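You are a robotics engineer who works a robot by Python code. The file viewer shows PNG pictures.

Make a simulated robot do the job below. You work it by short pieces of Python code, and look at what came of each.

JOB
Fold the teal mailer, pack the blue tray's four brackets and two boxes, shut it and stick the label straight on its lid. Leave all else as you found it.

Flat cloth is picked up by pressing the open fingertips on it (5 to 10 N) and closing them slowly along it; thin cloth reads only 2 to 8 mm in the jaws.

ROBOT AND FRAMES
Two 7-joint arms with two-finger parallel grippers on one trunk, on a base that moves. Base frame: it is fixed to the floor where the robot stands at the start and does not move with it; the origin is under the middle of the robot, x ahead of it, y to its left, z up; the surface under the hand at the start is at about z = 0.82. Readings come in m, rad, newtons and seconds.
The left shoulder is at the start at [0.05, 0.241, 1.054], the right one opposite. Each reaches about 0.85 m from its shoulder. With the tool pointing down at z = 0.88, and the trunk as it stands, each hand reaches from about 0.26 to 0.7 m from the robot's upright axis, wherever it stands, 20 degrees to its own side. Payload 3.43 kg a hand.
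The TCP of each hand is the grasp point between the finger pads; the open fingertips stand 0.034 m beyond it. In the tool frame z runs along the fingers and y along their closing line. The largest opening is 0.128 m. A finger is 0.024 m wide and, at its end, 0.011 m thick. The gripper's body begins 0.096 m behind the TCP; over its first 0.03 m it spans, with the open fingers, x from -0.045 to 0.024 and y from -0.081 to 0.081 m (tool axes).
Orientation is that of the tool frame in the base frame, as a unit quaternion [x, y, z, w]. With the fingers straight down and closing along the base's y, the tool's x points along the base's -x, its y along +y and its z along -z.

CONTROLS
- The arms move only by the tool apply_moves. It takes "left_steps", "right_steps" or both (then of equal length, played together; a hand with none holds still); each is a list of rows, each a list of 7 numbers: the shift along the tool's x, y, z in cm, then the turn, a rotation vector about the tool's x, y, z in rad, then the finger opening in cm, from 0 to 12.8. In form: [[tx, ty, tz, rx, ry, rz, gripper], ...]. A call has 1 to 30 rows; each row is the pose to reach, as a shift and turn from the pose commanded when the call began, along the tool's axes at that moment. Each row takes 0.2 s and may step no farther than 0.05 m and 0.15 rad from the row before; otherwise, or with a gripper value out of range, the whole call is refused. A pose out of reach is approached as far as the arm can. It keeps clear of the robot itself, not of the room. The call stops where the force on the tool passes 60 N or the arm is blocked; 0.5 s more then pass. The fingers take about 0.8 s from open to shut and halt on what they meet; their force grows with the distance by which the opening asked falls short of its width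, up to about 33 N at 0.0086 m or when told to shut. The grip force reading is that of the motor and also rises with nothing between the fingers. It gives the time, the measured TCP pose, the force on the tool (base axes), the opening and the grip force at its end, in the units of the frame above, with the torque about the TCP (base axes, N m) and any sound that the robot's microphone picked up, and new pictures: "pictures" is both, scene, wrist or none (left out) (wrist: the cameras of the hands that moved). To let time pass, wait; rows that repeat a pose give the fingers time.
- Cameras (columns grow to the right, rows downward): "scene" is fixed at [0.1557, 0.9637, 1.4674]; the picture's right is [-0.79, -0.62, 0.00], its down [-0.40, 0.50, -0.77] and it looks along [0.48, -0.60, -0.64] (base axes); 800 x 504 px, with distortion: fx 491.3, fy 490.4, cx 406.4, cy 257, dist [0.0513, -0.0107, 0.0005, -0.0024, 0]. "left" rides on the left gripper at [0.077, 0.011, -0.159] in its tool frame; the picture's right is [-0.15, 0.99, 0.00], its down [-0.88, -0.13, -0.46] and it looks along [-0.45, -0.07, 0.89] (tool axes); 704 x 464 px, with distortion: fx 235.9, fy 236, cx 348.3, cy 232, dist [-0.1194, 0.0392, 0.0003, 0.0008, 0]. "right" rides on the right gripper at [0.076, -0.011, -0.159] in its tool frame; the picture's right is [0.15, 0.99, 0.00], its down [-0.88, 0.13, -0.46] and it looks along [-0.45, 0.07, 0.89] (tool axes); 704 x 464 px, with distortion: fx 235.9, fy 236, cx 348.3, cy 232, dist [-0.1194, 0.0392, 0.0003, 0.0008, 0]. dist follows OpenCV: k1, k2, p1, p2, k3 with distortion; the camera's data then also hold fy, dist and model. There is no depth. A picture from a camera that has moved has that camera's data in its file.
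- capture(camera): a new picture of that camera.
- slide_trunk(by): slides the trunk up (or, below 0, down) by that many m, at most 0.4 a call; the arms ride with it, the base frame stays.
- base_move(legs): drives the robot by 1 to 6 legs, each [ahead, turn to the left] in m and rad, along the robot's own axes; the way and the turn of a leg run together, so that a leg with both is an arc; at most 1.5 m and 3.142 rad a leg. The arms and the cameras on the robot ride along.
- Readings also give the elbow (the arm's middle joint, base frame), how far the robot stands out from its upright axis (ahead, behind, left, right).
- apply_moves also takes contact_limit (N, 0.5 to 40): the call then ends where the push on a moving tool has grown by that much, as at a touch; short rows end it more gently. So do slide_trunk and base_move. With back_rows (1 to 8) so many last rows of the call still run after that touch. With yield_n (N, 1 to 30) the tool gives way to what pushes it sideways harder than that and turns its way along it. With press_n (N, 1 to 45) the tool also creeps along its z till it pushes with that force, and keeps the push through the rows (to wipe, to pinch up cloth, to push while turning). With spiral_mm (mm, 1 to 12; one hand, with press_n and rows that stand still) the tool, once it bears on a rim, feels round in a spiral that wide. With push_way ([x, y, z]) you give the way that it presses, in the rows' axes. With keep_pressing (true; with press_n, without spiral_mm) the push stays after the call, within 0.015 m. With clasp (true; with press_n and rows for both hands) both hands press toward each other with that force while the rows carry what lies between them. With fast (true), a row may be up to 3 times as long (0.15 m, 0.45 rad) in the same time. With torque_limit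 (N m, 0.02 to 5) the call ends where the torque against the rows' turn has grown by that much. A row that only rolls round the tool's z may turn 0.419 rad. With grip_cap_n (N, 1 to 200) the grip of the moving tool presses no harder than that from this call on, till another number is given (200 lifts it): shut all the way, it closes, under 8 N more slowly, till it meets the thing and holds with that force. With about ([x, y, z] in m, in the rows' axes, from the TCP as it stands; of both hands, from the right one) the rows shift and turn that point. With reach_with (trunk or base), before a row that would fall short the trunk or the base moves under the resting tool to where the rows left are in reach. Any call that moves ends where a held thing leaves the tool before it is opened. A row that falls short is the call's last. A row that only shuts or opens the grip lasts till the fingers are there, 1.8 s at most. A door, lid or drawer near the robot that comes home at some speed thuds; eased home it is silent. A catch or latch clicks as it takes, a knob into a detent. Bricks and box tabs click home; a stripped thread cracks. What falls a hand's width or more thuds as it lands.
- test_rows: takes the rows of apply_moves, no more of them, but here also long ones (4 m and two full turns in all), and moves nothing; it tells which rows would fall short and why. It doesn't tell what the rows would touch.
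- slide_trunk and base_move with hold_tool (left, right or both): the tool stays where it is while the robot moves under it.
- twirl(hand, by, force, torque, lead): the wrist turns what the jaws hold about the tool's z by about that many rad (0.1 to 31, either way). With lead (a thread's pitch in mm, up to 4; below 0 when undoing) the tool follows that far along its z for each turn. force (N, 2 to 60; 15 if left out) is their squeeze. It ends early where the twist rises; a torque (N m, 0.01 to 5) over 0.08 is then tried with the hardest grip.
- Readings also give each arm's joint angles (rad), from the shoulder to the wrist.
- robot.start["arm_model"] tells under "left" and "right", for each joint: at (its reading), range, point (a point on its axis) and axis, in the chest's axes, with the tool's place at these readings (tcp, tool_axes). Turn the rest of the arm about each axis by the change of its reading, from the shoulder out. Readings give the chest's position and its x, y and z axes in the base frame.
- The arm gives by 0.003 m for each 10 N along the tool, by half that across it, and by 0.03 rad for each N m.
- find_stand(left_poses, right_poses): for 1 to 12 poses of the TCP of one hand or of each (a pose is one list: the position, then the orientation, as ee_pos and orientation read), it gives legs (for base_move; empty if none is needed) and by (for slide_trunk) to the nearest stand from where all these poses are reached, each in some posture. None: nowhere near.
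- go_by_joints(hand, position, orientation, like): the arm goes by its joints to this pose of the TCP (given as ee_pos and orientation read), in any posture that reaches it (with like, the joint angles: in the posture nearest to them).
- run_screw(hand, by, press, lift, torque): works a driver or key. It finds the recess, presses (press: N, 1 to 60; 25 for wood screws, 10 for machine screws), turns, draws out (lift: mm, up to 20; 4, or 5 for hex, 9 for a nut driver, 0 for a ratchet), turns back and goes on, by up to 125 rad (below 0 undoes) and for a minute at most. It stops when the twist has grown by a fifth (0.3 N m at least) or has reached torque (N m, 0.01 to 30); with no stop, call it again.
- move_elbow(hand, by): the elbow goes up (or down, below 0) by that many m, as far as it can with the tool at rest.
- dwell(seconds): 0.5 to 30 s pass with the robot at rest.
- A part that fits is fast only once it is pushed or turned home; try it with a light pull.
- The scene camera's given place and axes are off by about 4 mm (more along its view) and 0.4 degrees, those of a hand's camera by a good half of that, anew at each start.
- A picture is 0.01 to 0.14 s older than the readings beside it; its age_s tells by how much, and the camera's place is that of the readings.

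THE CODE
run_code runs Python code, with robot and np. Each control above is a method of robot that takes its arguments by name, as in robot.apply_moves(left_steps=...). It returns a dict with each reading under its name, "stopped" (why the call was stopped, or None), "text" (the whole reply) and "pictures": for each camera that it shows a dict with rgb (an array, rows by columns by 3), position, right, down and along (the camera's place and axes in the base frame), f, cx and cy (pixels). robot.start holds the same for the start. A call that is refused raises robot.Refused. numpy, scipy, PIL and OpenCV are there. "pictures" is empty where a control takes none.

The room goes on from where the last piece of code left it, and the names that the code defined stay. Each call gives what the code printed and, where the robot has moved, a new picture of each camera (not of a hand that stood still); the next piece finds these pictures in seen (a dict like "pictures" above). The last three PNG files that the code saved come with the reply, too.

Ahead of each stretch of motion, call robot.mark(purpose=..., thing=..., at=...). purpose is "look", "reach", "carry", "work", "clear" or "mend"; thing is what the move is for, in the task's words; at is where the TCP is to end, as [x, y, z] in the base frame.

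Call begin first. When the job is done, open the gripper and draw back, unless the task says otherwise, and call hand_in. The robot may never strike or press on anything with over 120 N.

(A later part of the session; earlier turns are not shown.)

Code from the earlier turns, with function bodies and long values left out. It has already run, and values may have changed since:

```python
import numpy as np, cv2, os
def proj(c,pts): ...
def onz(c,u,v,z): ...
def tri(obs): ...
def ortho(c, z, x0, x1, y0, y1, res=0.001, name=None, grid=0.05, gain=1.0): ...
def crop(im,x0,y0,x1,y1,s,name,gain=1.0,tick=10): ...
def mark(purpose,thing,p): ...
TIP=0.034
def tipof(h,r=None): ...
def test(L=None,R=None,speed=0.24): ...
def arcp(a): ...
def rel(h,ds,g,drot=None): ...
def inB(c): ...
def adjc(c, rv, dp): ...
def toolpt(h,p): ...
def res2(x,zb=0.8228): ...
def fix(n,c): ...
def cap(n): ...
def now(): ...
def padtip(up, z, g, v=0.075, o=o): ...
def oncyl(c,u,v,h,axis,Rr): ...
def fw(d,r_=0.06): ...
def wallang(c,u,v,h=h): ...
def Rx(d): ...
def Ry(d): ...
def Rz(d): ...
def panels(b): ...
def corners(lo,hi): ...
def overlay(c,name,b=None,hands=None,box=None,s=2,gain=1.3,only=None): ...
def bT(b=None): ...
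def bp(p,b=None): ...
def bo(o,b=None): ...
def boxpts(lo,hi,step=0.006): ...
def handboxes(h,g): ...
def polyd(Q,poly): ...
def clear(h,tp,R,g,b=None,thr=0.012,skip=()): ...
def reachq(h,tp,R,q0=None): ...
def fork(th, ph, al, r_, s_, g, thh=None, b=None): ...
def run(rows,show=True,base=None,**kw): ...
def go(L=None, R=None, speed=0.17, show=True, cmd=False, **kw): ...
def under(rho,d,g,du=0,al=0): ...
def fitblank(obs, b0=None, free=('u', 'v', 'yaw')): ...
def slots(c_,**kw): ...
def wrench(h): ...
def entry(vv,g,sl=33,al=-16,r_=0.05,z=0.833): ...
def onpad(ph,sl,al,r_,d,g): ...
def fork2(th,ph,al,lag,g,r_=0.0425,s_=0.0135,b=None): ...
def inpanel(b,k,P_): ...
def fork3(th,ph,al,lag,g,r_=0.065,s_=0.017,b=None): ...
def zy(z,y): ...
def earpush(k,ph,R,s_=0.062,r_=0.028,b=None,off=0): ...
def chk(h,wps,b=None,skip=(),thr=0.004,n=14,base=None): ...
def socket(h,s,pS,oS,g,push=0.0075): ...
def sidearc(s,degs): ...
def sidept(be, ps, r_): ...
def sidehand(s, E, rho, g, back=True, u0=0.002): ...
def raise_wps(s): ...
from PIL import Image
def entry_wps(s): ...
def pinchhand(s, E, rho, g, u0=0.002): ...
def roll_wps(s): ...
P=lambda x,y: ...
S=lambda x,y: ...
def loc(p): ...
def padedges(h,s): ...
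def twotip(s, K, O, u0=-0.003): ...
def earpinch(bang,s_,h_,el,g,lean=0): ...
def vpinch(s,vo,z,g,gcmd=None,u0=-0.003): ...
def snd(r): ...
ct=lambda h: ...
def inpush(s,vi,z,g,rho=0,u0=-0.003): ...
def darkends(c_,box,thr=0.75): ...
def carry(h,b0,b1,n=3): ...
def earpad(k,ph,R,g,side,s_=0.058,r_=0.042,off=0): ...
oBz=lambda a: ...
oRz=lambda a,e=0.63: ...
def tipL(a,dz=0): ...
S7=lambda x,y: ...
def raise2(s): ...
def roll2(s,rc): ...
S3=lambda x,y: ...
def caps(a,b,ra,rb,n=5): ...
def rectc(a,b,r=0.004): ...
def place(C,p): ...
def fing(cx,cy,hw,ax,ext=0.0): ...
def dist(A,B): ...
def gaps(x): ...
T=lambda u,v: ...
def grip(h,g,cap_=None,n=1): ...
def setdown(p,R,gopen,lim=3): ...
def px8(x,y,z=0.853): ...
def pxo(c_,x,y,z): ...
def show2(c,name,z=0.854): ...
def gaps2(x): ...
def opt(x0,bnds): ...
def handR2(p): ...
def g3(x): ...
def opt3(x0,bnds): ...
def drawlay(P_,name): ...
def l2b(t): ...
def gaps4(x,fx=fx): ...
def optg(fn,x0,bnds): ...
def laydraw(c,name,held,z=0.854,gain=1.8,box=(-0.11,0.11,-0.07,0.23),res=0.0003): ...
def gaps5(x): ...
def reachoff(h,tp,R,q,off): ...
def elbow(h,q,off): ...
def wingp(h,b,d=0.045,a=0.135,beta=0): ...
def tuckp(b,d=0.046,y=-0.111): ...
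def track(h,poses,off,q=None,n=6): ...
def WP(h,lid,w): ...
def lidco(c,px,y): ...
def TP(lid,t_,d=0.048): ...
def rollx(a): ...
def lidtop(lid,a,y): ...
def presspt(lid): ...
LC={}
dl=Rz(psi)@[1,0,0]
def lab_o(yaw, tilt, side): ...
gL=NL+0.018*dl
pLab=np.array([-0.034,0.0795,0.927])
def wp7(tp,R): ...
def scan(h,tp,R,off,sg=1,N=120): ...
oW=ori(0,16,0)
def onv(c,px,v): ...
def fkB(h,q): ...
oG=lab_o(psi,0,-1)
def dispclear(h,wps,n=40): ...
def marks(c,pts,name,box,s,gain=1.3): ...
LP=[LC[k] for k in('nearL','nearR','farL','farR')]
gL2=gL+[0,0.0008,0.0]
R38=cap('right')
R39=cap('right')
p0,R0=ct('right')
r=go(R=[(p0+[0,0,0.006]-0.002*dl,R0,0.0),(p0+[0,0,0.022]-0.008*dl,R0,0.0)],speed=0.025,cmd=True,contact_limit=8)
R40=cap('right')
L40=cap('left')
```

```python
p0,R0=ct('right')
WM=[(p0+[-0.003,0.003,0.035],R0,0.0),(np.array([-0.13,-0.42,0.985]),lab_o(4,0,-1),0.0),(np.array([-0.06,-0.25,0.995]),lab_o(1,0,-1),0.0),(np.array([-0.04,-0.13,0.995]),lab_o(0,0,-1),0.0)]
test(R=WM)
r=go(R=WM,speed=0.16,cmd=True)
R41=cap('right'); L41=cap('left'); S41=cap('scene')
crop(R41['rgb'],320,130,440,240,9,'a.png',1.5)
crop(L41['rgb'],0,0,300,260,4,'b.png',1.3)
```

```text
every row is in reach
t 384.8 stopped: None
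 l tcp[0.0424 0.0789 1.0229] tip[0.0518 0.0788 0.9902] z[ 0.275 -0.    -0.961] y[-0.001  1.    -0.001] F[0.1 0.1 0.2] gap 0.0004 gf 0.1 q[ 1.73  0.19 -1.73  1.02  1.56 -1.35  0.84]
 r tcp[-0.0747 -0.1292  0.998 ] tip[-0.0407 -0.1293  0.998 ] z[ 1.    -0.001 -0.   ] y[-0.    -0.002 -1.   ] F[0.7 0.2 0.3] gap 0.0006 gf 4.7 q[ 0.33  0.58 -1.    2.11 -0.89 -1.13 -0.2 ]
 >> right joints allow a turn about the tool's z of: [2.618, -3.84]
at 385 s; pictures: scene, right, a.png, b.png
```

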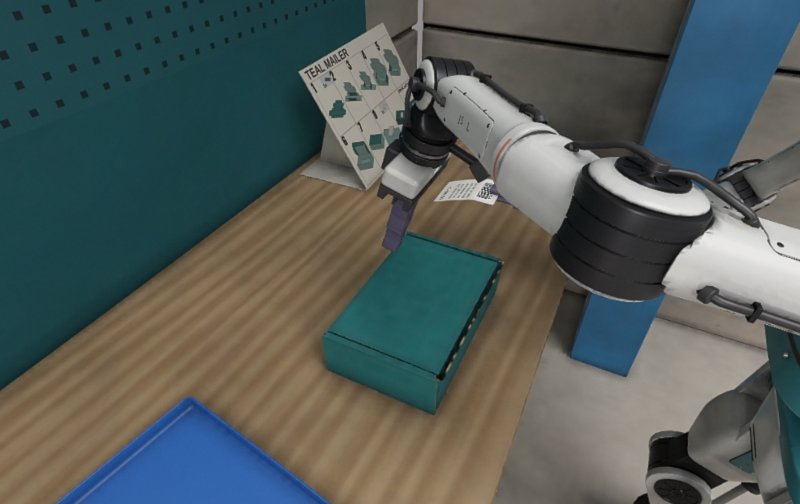

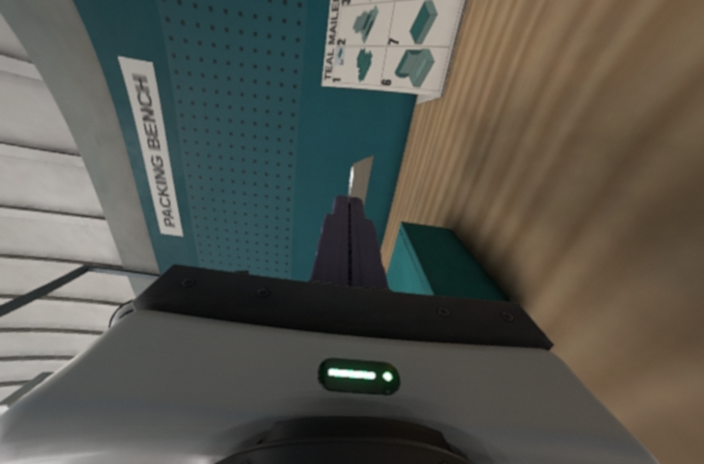

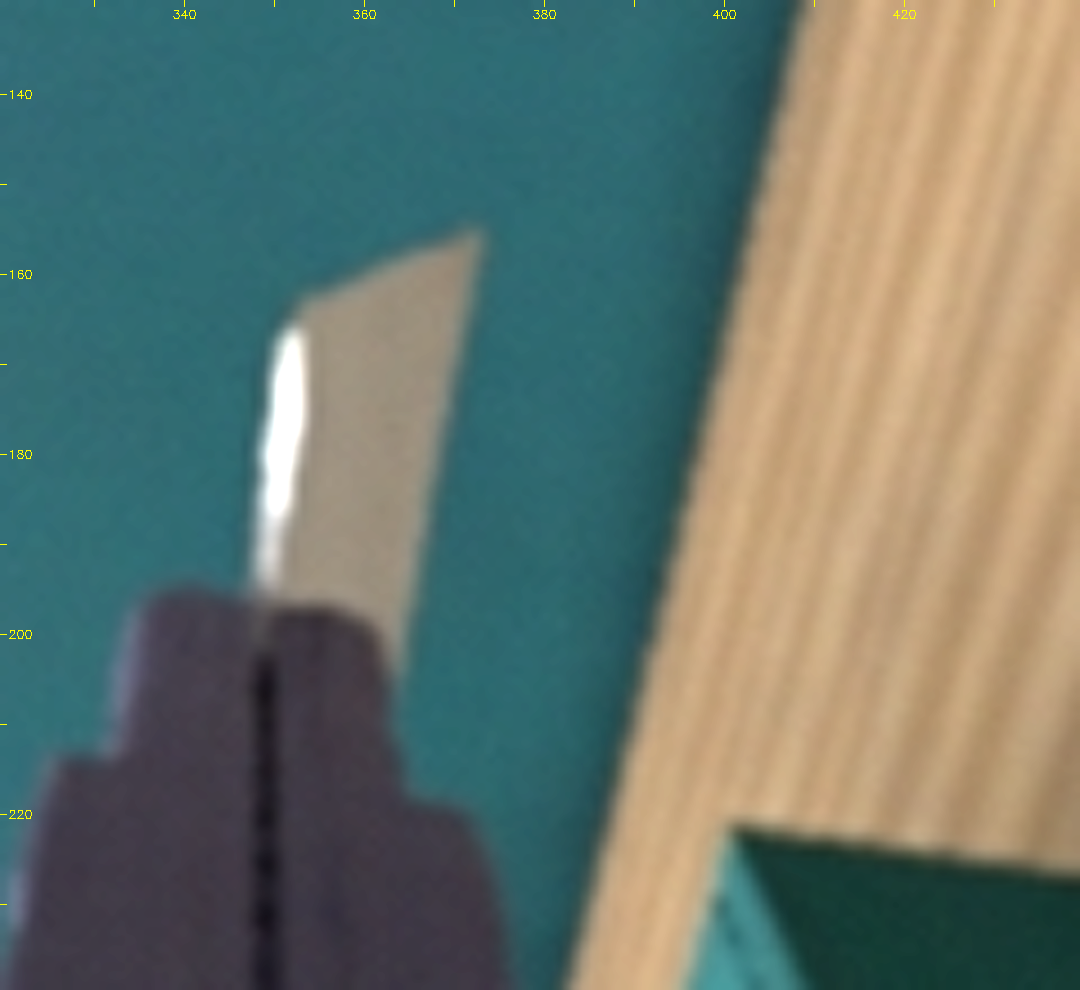

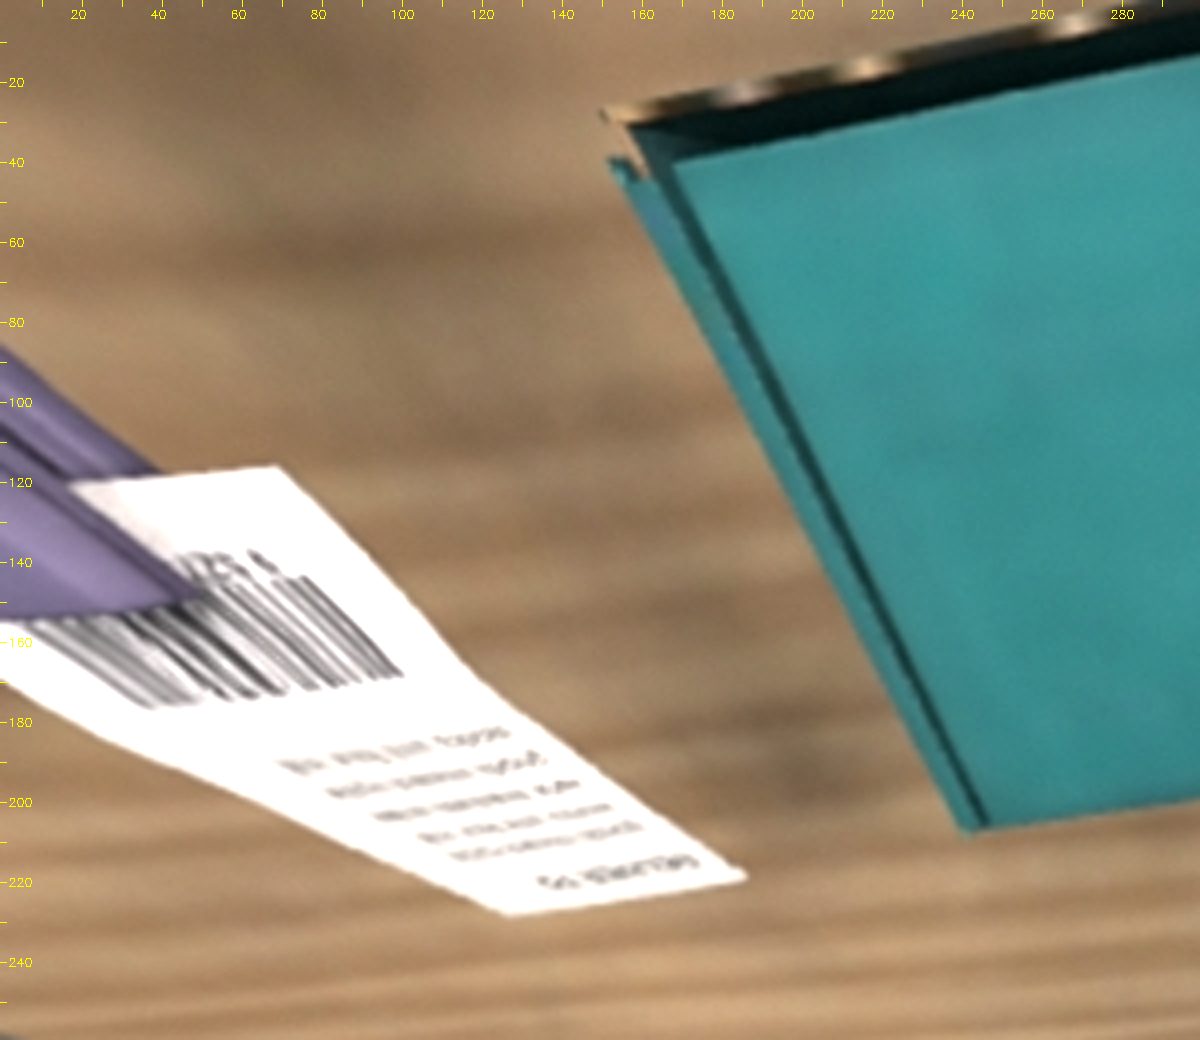

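```python
crop(S41['rgb'],425,170,515,215,12,'a.png',1.2)
ortho(L41,0.909,-0.11,0.12,-0.08,0.24,0.0003,'b.png',0.02,1.4)
ortho(S41,0.909,-0.11,0.12,-0.08,0.24,0.0003,'c.png',0.02,1.5)
```

```text
at 385 s; pictures: a.png, b.png, c.png
```

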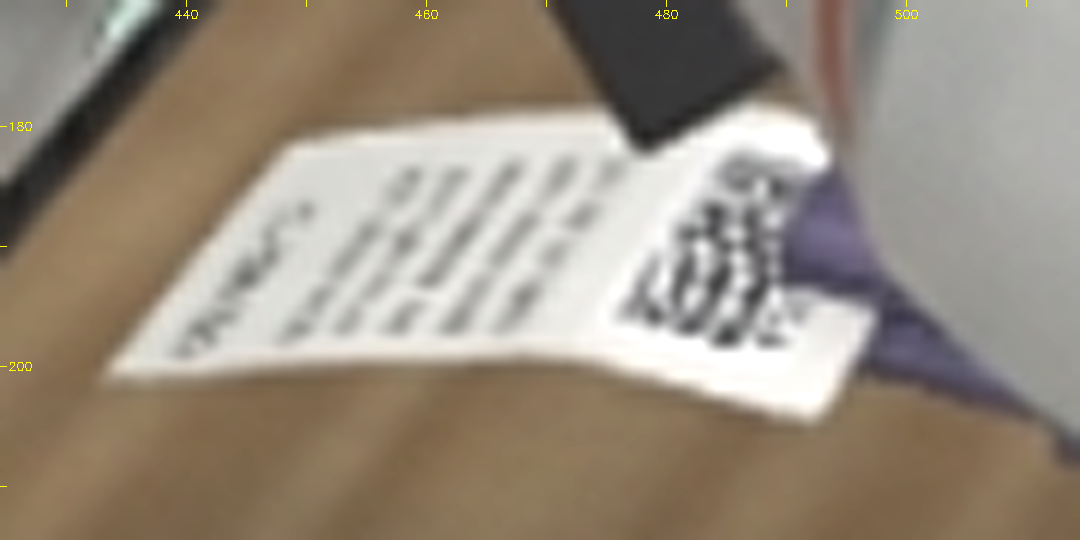

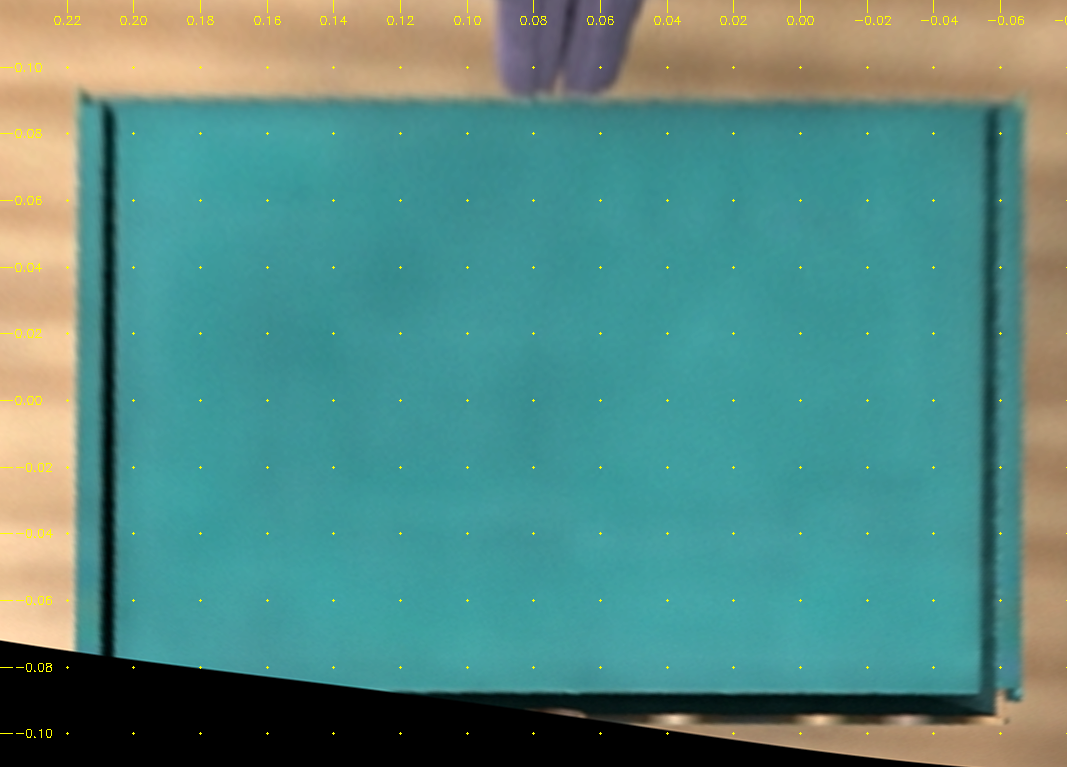

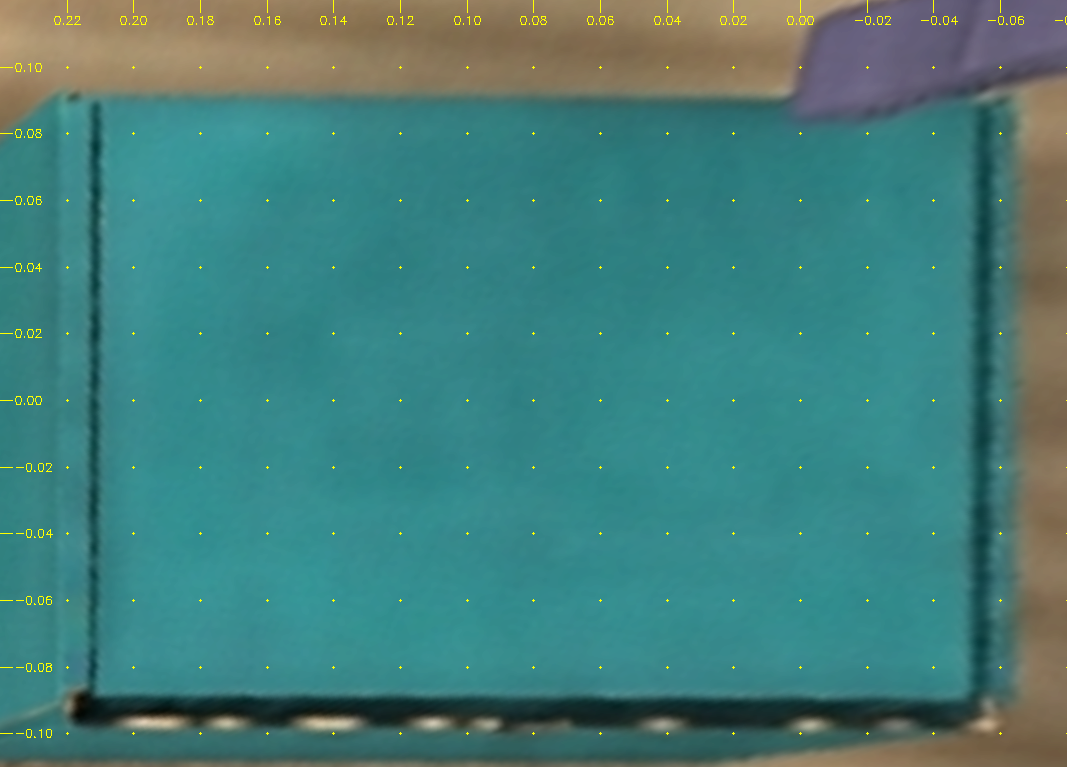

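```python
tp=tipof('right')
Q={}
for nm,o in dict(nearL=[(L41,68.5,115.7),(S41,492.8,204.7)],farL=[(L41,186.3,218.3),(S41,433,201)],farR=[(L41,126,228.5),(S41,448.7,181.5),(R41,373,155)],kink=[(L41,116,165.5),(S41,472,199)]).items():
    p,res_=tri(o); Q[nm]=p; print(nm,(p-tp).round(4),res_)
print(onz(L41,68.5,115.7,tp[2])-tp,onz(L41,17,120.3,tp[2])-tp,onz(L41,116,165.5,tp[2]-0.002)-tp)
d=Q['farL']-Q['farR']; print(np.linalg.norm(d),np.degrees(np.arctan2(-d[0],d[1])))
d=Q['farL']-Q['nearL']; print(np.linalg.norm(d),np.degrees(np.arctan2(d[1],d[0])))
```

```text
nearL [-0.0167  0.0395 -0.0015] [array([-0.,  0.]), array([0., 0.])]
farL [ 0.0936  0.0364 -0.0289] [array([0. , 0.8]), array([0.3, 0.3])]
farR [ 0.0927 -0.0372 -0.0262] [array([0.3, 0.7]), array([ 0.4, -0.4]), array([0.8, 0.6])]
kink [0.0169 0.0473 0.0048] [array([2.2, 1.6]), array([0.9, 0. ])]
[-0.0168  0.0412  0.    ] [-0.0165  0.0111  0.    ] [ 0.0177  0.0391 -0.002 ]
0.07367614195792851 -0.6843020325353727
0.11368670918630978 -1.6084196649477036
at 385 s; pictures: none, as the robot has not moved
```

```python
VL=0.0775-0.019
WP2=[(np.array([-0.032,-0.02,0.985]),lab_o(0,4,-1),0.0),(np.array([-0.029,0.047,0.968]),lab_o(0,7.5,-1),0.0),(np.array([-0.0285,VL,0.957]),lab_o(0,8,-1),0.0)]
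test(R=WP2+[(np.array([-0.0385,VL,0.924]),lab_o(0,11,-1),0.0),(np.array([-0.11,VL,0.94]),lab_o(0,11,-1),0.0)])
r=go(R=WP2,speed=0.13,cmd=True)
R42=cap('right'); L42=cap('left'); S42=cap('scene')
crop(S42['rgb'],370,225,500,310,9,'a.png',1.2)
crop(L42['rgb'],200,0,420,220,5,'b.png',1.1)
crop(R42['rgb'],320,130,440,240,8,'c.png',1.5)
```

```text
every row is in reach
t 387.6 stopped: None
 l tcp[0.0425 0.079  1.0229] tip[0.0518 0.079  0.9902] z[ 0.275 -0.    -0.961] y[-0.001  1.    -0.001] F[-0.2 -0.3  0.6] gap 0.0004 gf 0.1 q[ 1.73  0.19 -1.73  1.02  1.56 -1.35  0.84]
 r tcp[-0.0626  0.0578  0.9631] tip[-0.0289  0.0579  0.9586] z[ 0.991  0.003 -0.133] y[-0.133 -0.004 -0.991] F[-0.5 -0.4 -0.1] gap 0.0006 gf 4.1 q[ 0.45 -0.01 -1.15  1.65 -0.92 -1.27 -0.32]
 >> right joints allow a turn about the tool's z of: [1.047, -3.84]
at 388 s; pictures: scene, right, a.png, b.png, c.png
```

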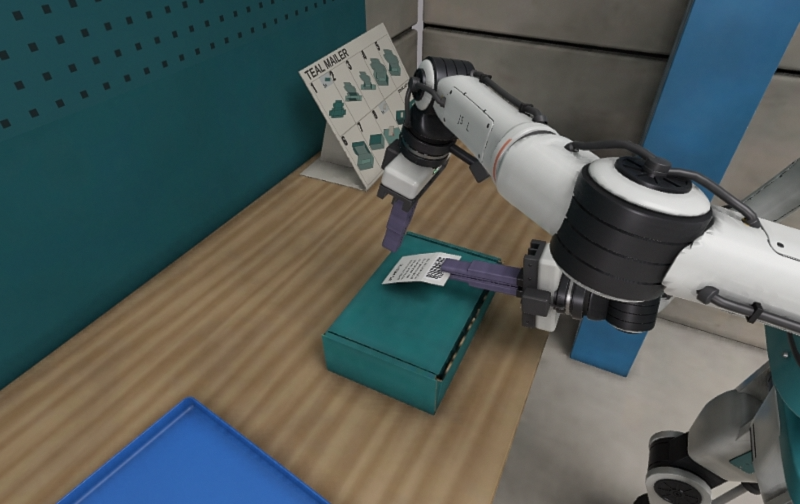

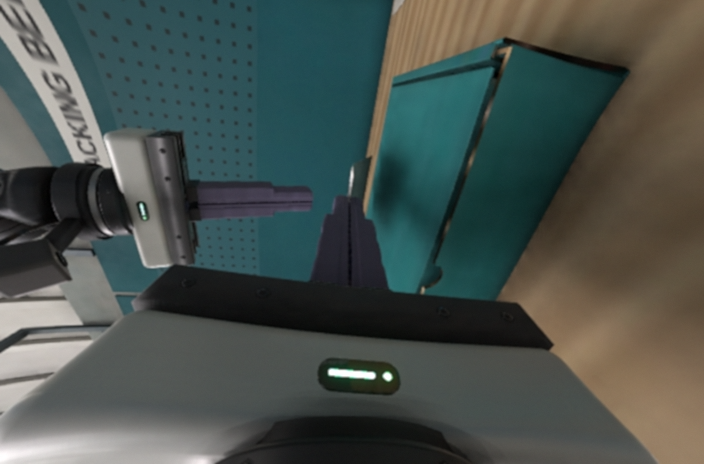

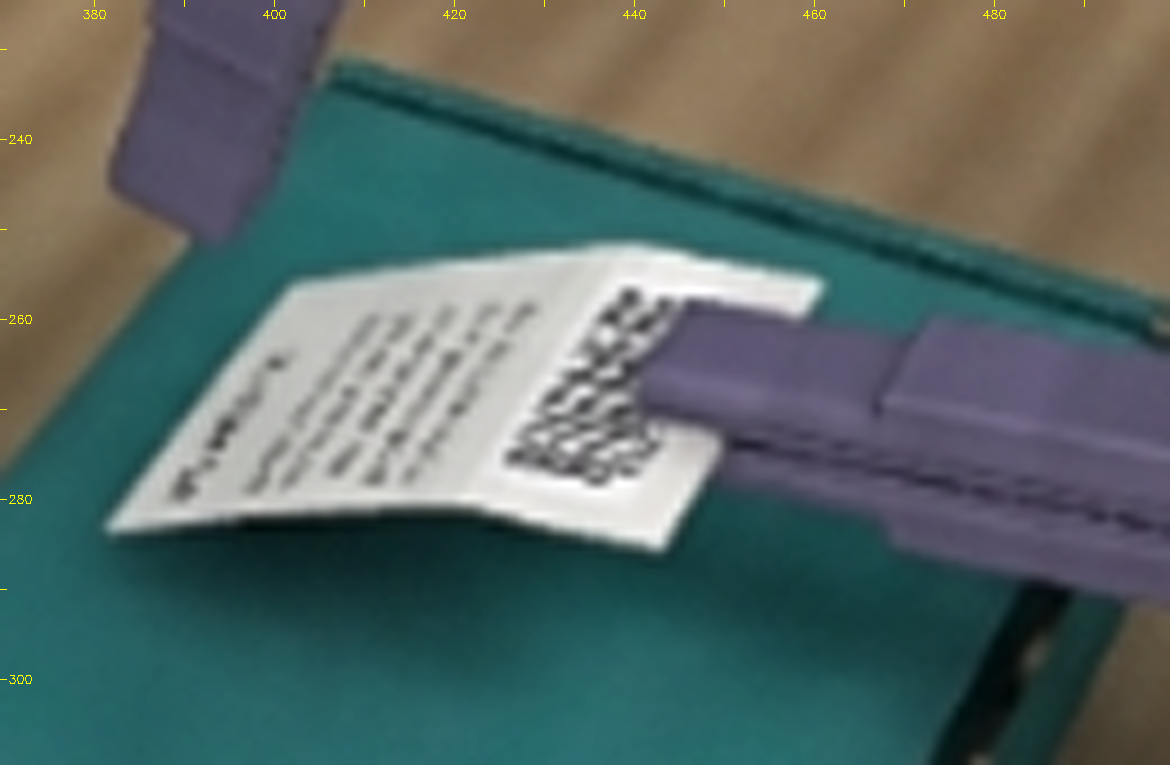

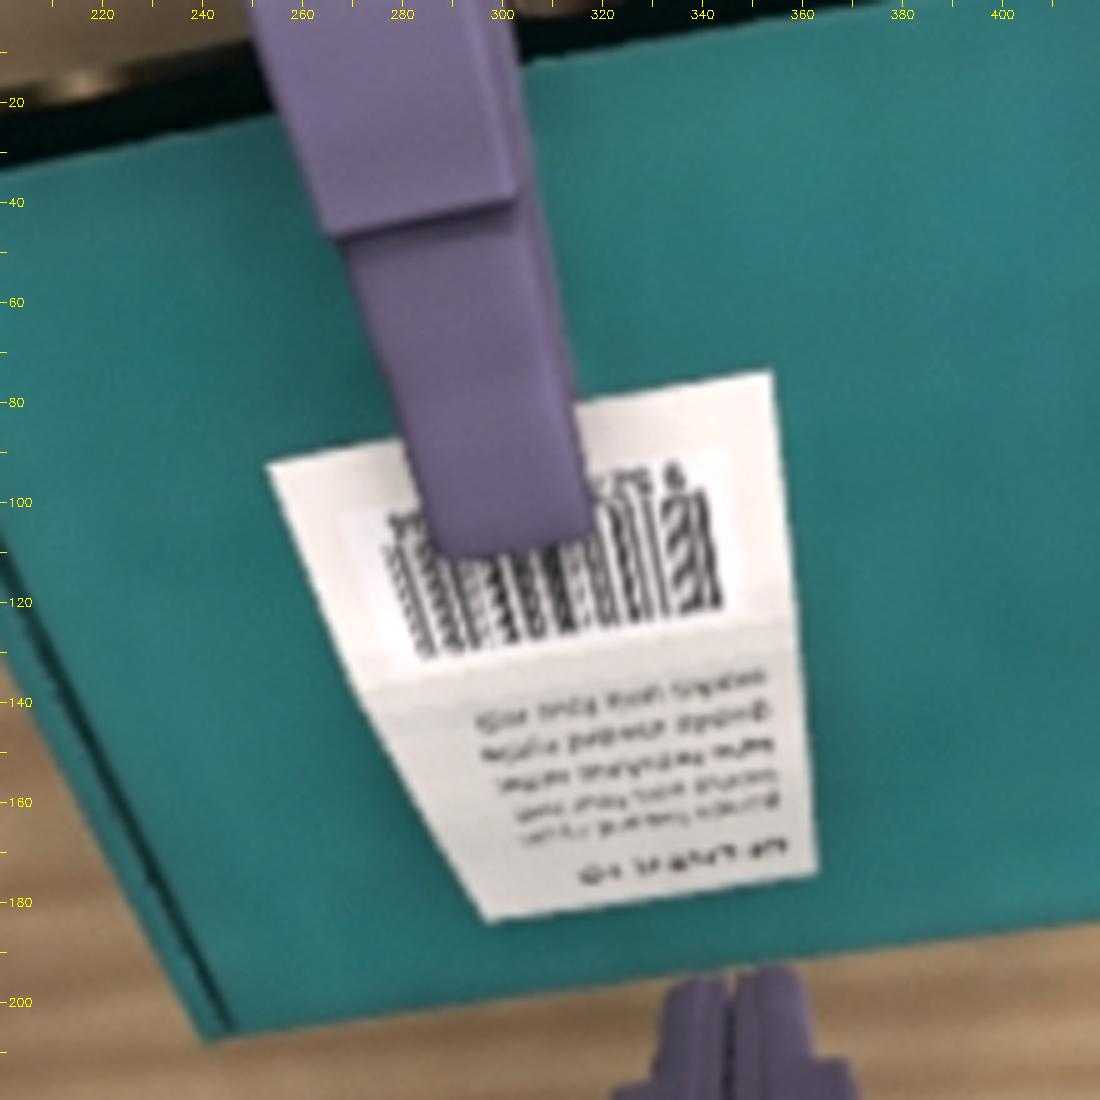

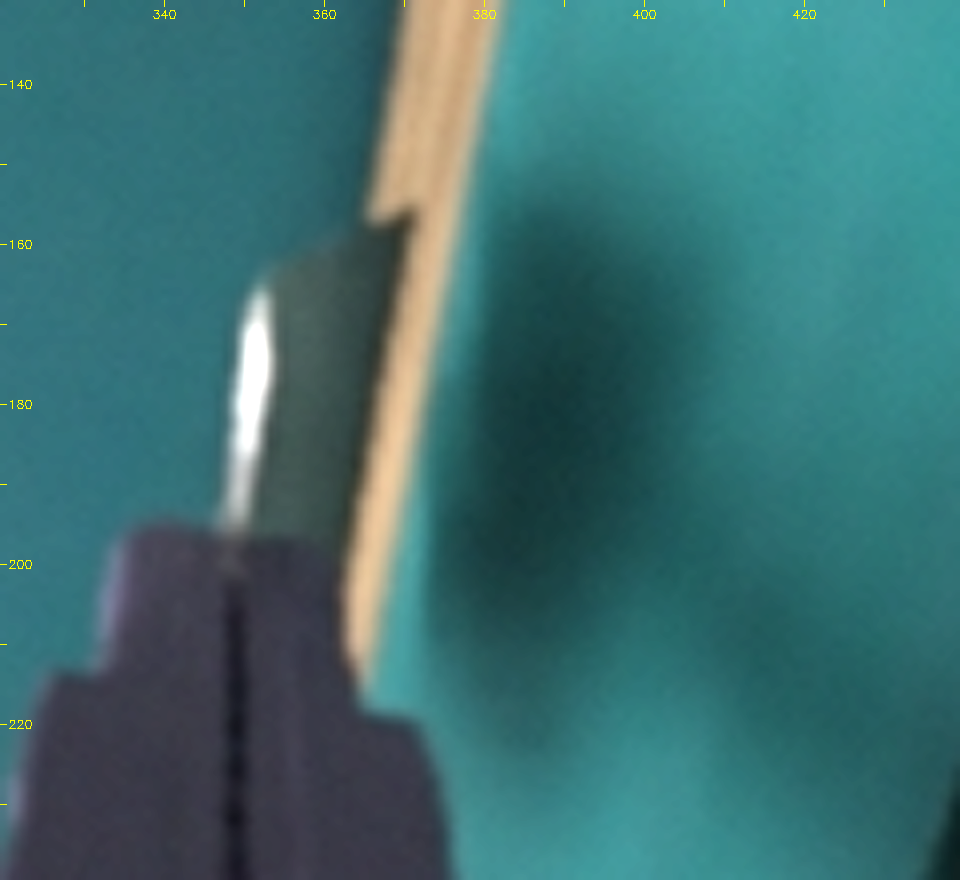

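```python
tp=tipof('right'); Q={}
for nm,o in dict(nearL=[(L42,354,73.8),(S42,443.5,285.7)],nearR=[(L42,252.3,92.2),(S42,461.2,255.6)],farL=[(L42,363,173.8),(S42,381,283.7)],farR=[(L42,296.7,184.2),(S42,402,256),(R42,371.5,155)]).items():
    p,res_=tri(o); Q[nm]=p; print(nm,p.round(4),res_)
zn=tp[2]+0.0023; zf=(Q['farL'][2]+Q['farR'][2])/2
a=onz(L42,354,73.8,zn); b_=onz(L42,252.3,92.2,zn); c_=onz(L42,363,173.8,zf); d_=onz(L42,296.7,184.2,zf)
print(a.round(4),b_.round(4),c_.round(4),d_.round(4))
yawv=lambda d:np.degrees(np.arctan2(-d[0],d[1]))
print('near edge',yawv(a-b_),'far edge',yawv(c_-d_),'axis',np.degrees(np.arctan2(*((c_+d_-a-b_)[[1,0]]))))
e1_=onz(L42,246,206.3,0.909); e2_=onz(L42,420,183.5,0.909); print('lid back',yawv(e2_-e1_),e1_,e2_)
e1_=onz(L42,200,33.5,0.907); e2_=onz(L42,372,0,0.907); print('lid front',yawv(e2_-e1_),e1_,e2_)
```

```text
nearL [-0.0459  0.0967  0.9604] [array([-0.2, -0.6]), array([-0.3, -0.1])]
nearR [-0.0455  0.0205  0.9617] [array([0.2, 0.3]), array([0.2, 0. ])]
farL [0.0604 0.0968 0.9203] [array([0. , 0.2]), array([0.1, 0.1])]
farR [0.0596 0.021  0.9241] [array([0.1, 0.5]), array([ 0.2, -0.7]), array([0.9, 1. ])]
[-0.0455  0.0968  0.9609] [-0.0456  0.0202  0.9609] [0.0591 0.0967 0.9222] [0.0601 0.0205 0.9222]
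near edge -0.05467523417852887 far edge 0.7755041955719923 axis 0.07137352922051005
lid back -0.550752863064857 [ 0.0881 -0.0578  0.909 ] [0.0902 0.1661 0.909 ]
lid front -0.18412662749408457 [-0.0882 -0.025   0.907 ] [-0.0878  0.1195  0.907 ]
at 388 s; pictures: none, as the robot has not moved
```

```python
YW=-0.4
WD=[(np.array([-0.0295,VL+0.0005,0.9445]),lab_o(YW,8.5,-1),0.0),(np.array([-0.0342,VL+0.0005,0.9345]),lab_o(YW,10,-1),0.0),(np.array([-0.0368,VL+0.0005,0.9252]),lab_o(YW,11,-1),0.0)]
WLd=[(np.array([0.054,0.064,0.96]),oW,0.0),(np.array([0.054,VL,0.928]),oW,0.0)]
test(L=WLd+[(np.array([0.054,VL,0.908]),oW,0.0)],R=WD)
r=go(L=WLd,R=WD,speed=0.04,cmd=True)
print(wrench('right'))
R43=cap('right'); L43=cap('left'); S43=cap('scene')
crop(S43['rgb'],360,235,500,330,8,'a.png',1.2)
ortho(L43,0.909,-0.11,0.12,-0.08,0.24,0.0003,'b.png',0.02,1.2)
crop(R43['rgb'],310,130,430,240,8,'c.png',1.5)
```

```text
every row is in reach
t 390.0 stopped: None
 l tcp[0.044  0.0601 0.9604] tip[0.0533 0.0601 0.9277] z[ 0.275 -0.    -0.961] y[-0.001  1.    -0.001] F[-0.5 -0.7  0.2] gap 0.0004 gf 0.1 q[ 1.62  0.13 -1.75  0.96  1.5  -1.26  0.87]
 r tcp[-0.0695  0.0574  0.9339] tip[-0.0361  0.0571  0.9275] z[ 0.982 -0.009 -0.189] y[-0.189  0.007 -0.982] F[-0.8  0.1  0.4] gap 0.0006 gf 4.7 q[ 0.43 -0.01 -1.17  1.61 -0.91 -1.29 -0.28]
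 >> left joints allow a turn about the tool's z of: [3.84, -2.094] | right joints allow a turn about the tool's z of: [0.873, -3.84]
(array([-0.8026,  0.0767,  0.4   ]), array([ 0.0076, -0.0119,  0.04  ]))
at 390 s; pictures: scene, right, left, a.png, b.png, c.png
```

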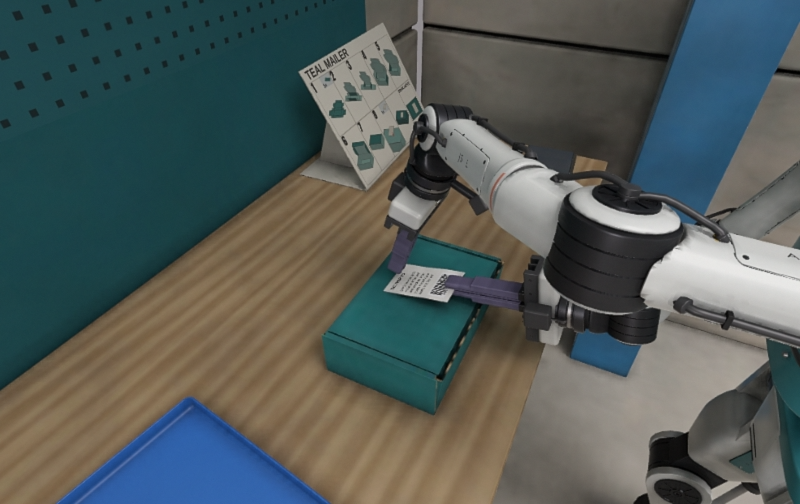

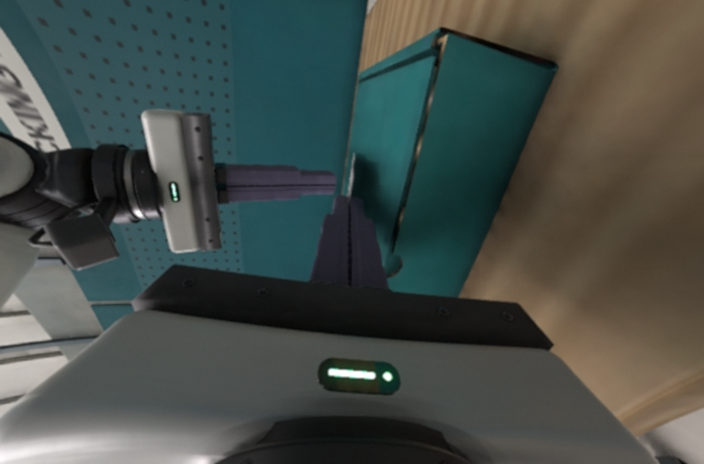

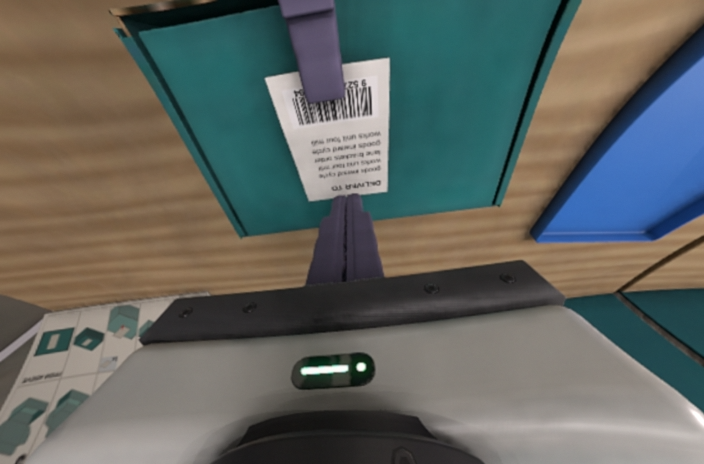

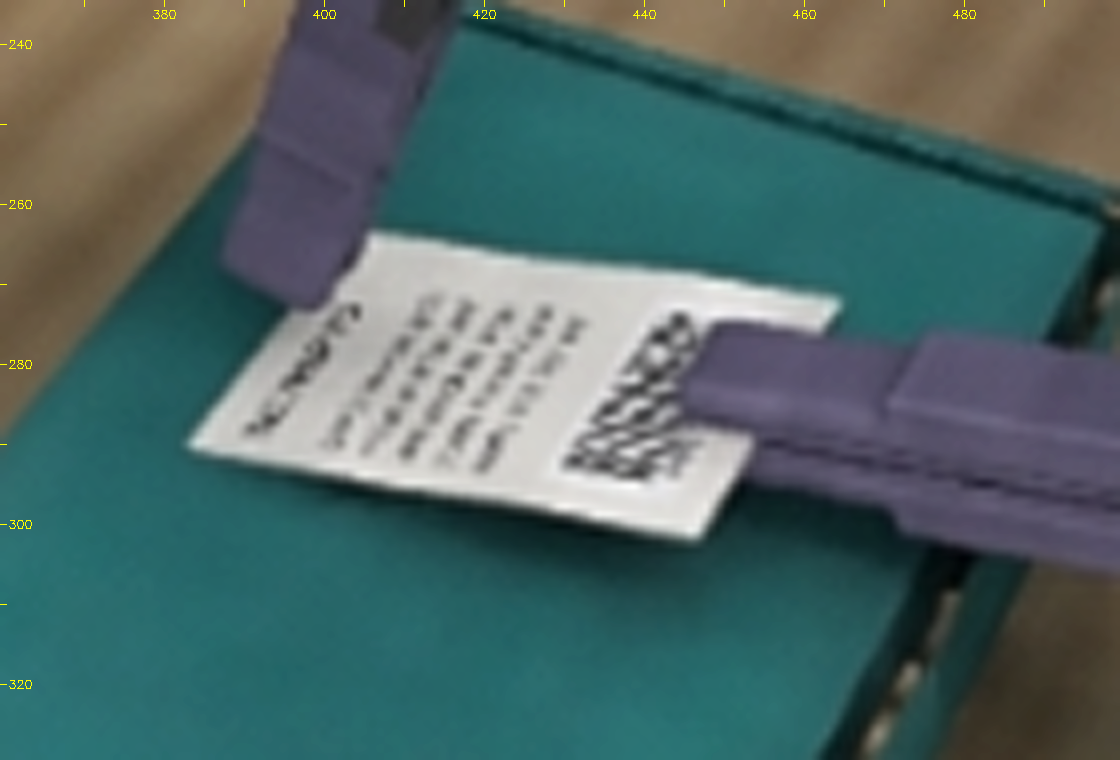

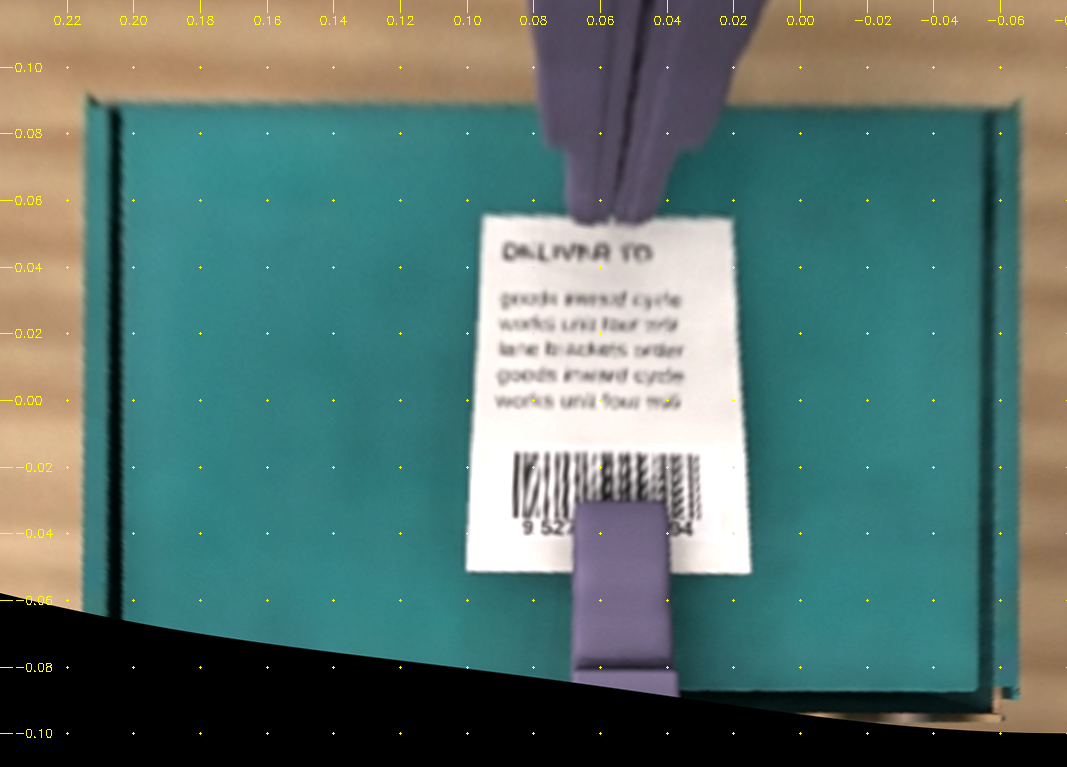

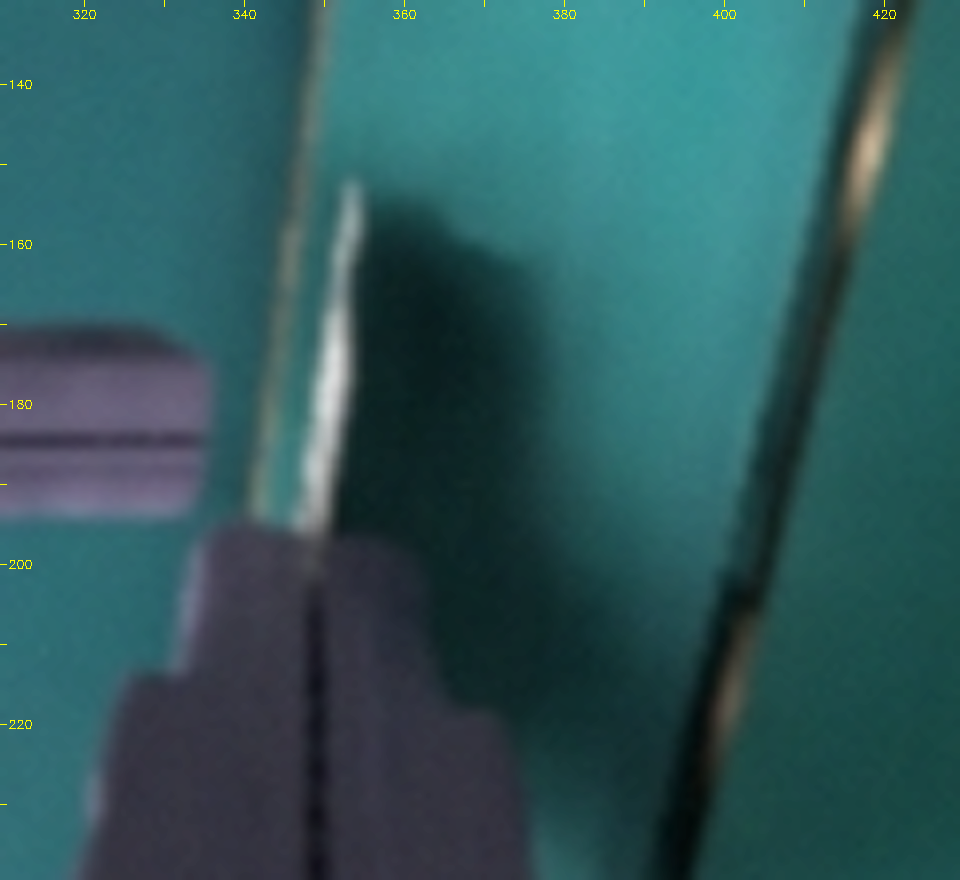

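```python
mark('work','label',np.array([0.051,VL,0.912])-TIP*oW[:,2])
r=go(L=[(np.array([0.051,VL-0.001,0.9095]),oW,0.0)],speed=0.02,cmd=True)
print(wrench('left'),wrench('right')); snd(r)
R44=cap('right'); L44=cap('left'); S44=cap('scene')
crop(S44['rgb'],360,235,500,330,8,'a.png',1.2)
crop(R44['rgb'],310,130,430,240,8,'c.png',1.5)
```

```text
t 392.0 stopped: None
 l tcp[0.0418 0.0587 0.9432] tip[0.0512 0.0587 0.9105] z[ 0.275 -0.    -0.961] y[-0.001  1.    -0.001] F[-0.1 -0.7  1.8] gap 0.0004 gf 0.0 q[ 1.58  0.13 -1.76  0.97  1.47 -1.24  0.88]
 r tcp[-0.0692  0.0574  0.934 ] tip[-0.0358  0.0571  0.9276] z[ 0.982 -0.009 -0.189] y[-0.189  0.007 -0.982] F[1.1 0.2 0.1] gap 0.0006 gf 4.9 q[ 0.43 -0.01 -1.16  1.61 -0.91 -1.28 -0.28]
 >> left joints allow a turn about the tool's z of: [3.84, -2.094]
(array([-0.0549, -0.705 ,  1.8   ]), array([0.0163, 0.0271, 0.    ])) (array([1.0631, 0.1725, 0.1   ]), array([-0.0076,  0.0119,  0.    ]))
['t: 392.0']
at 392 s; pictures: scene, left, a.png, c.png
```

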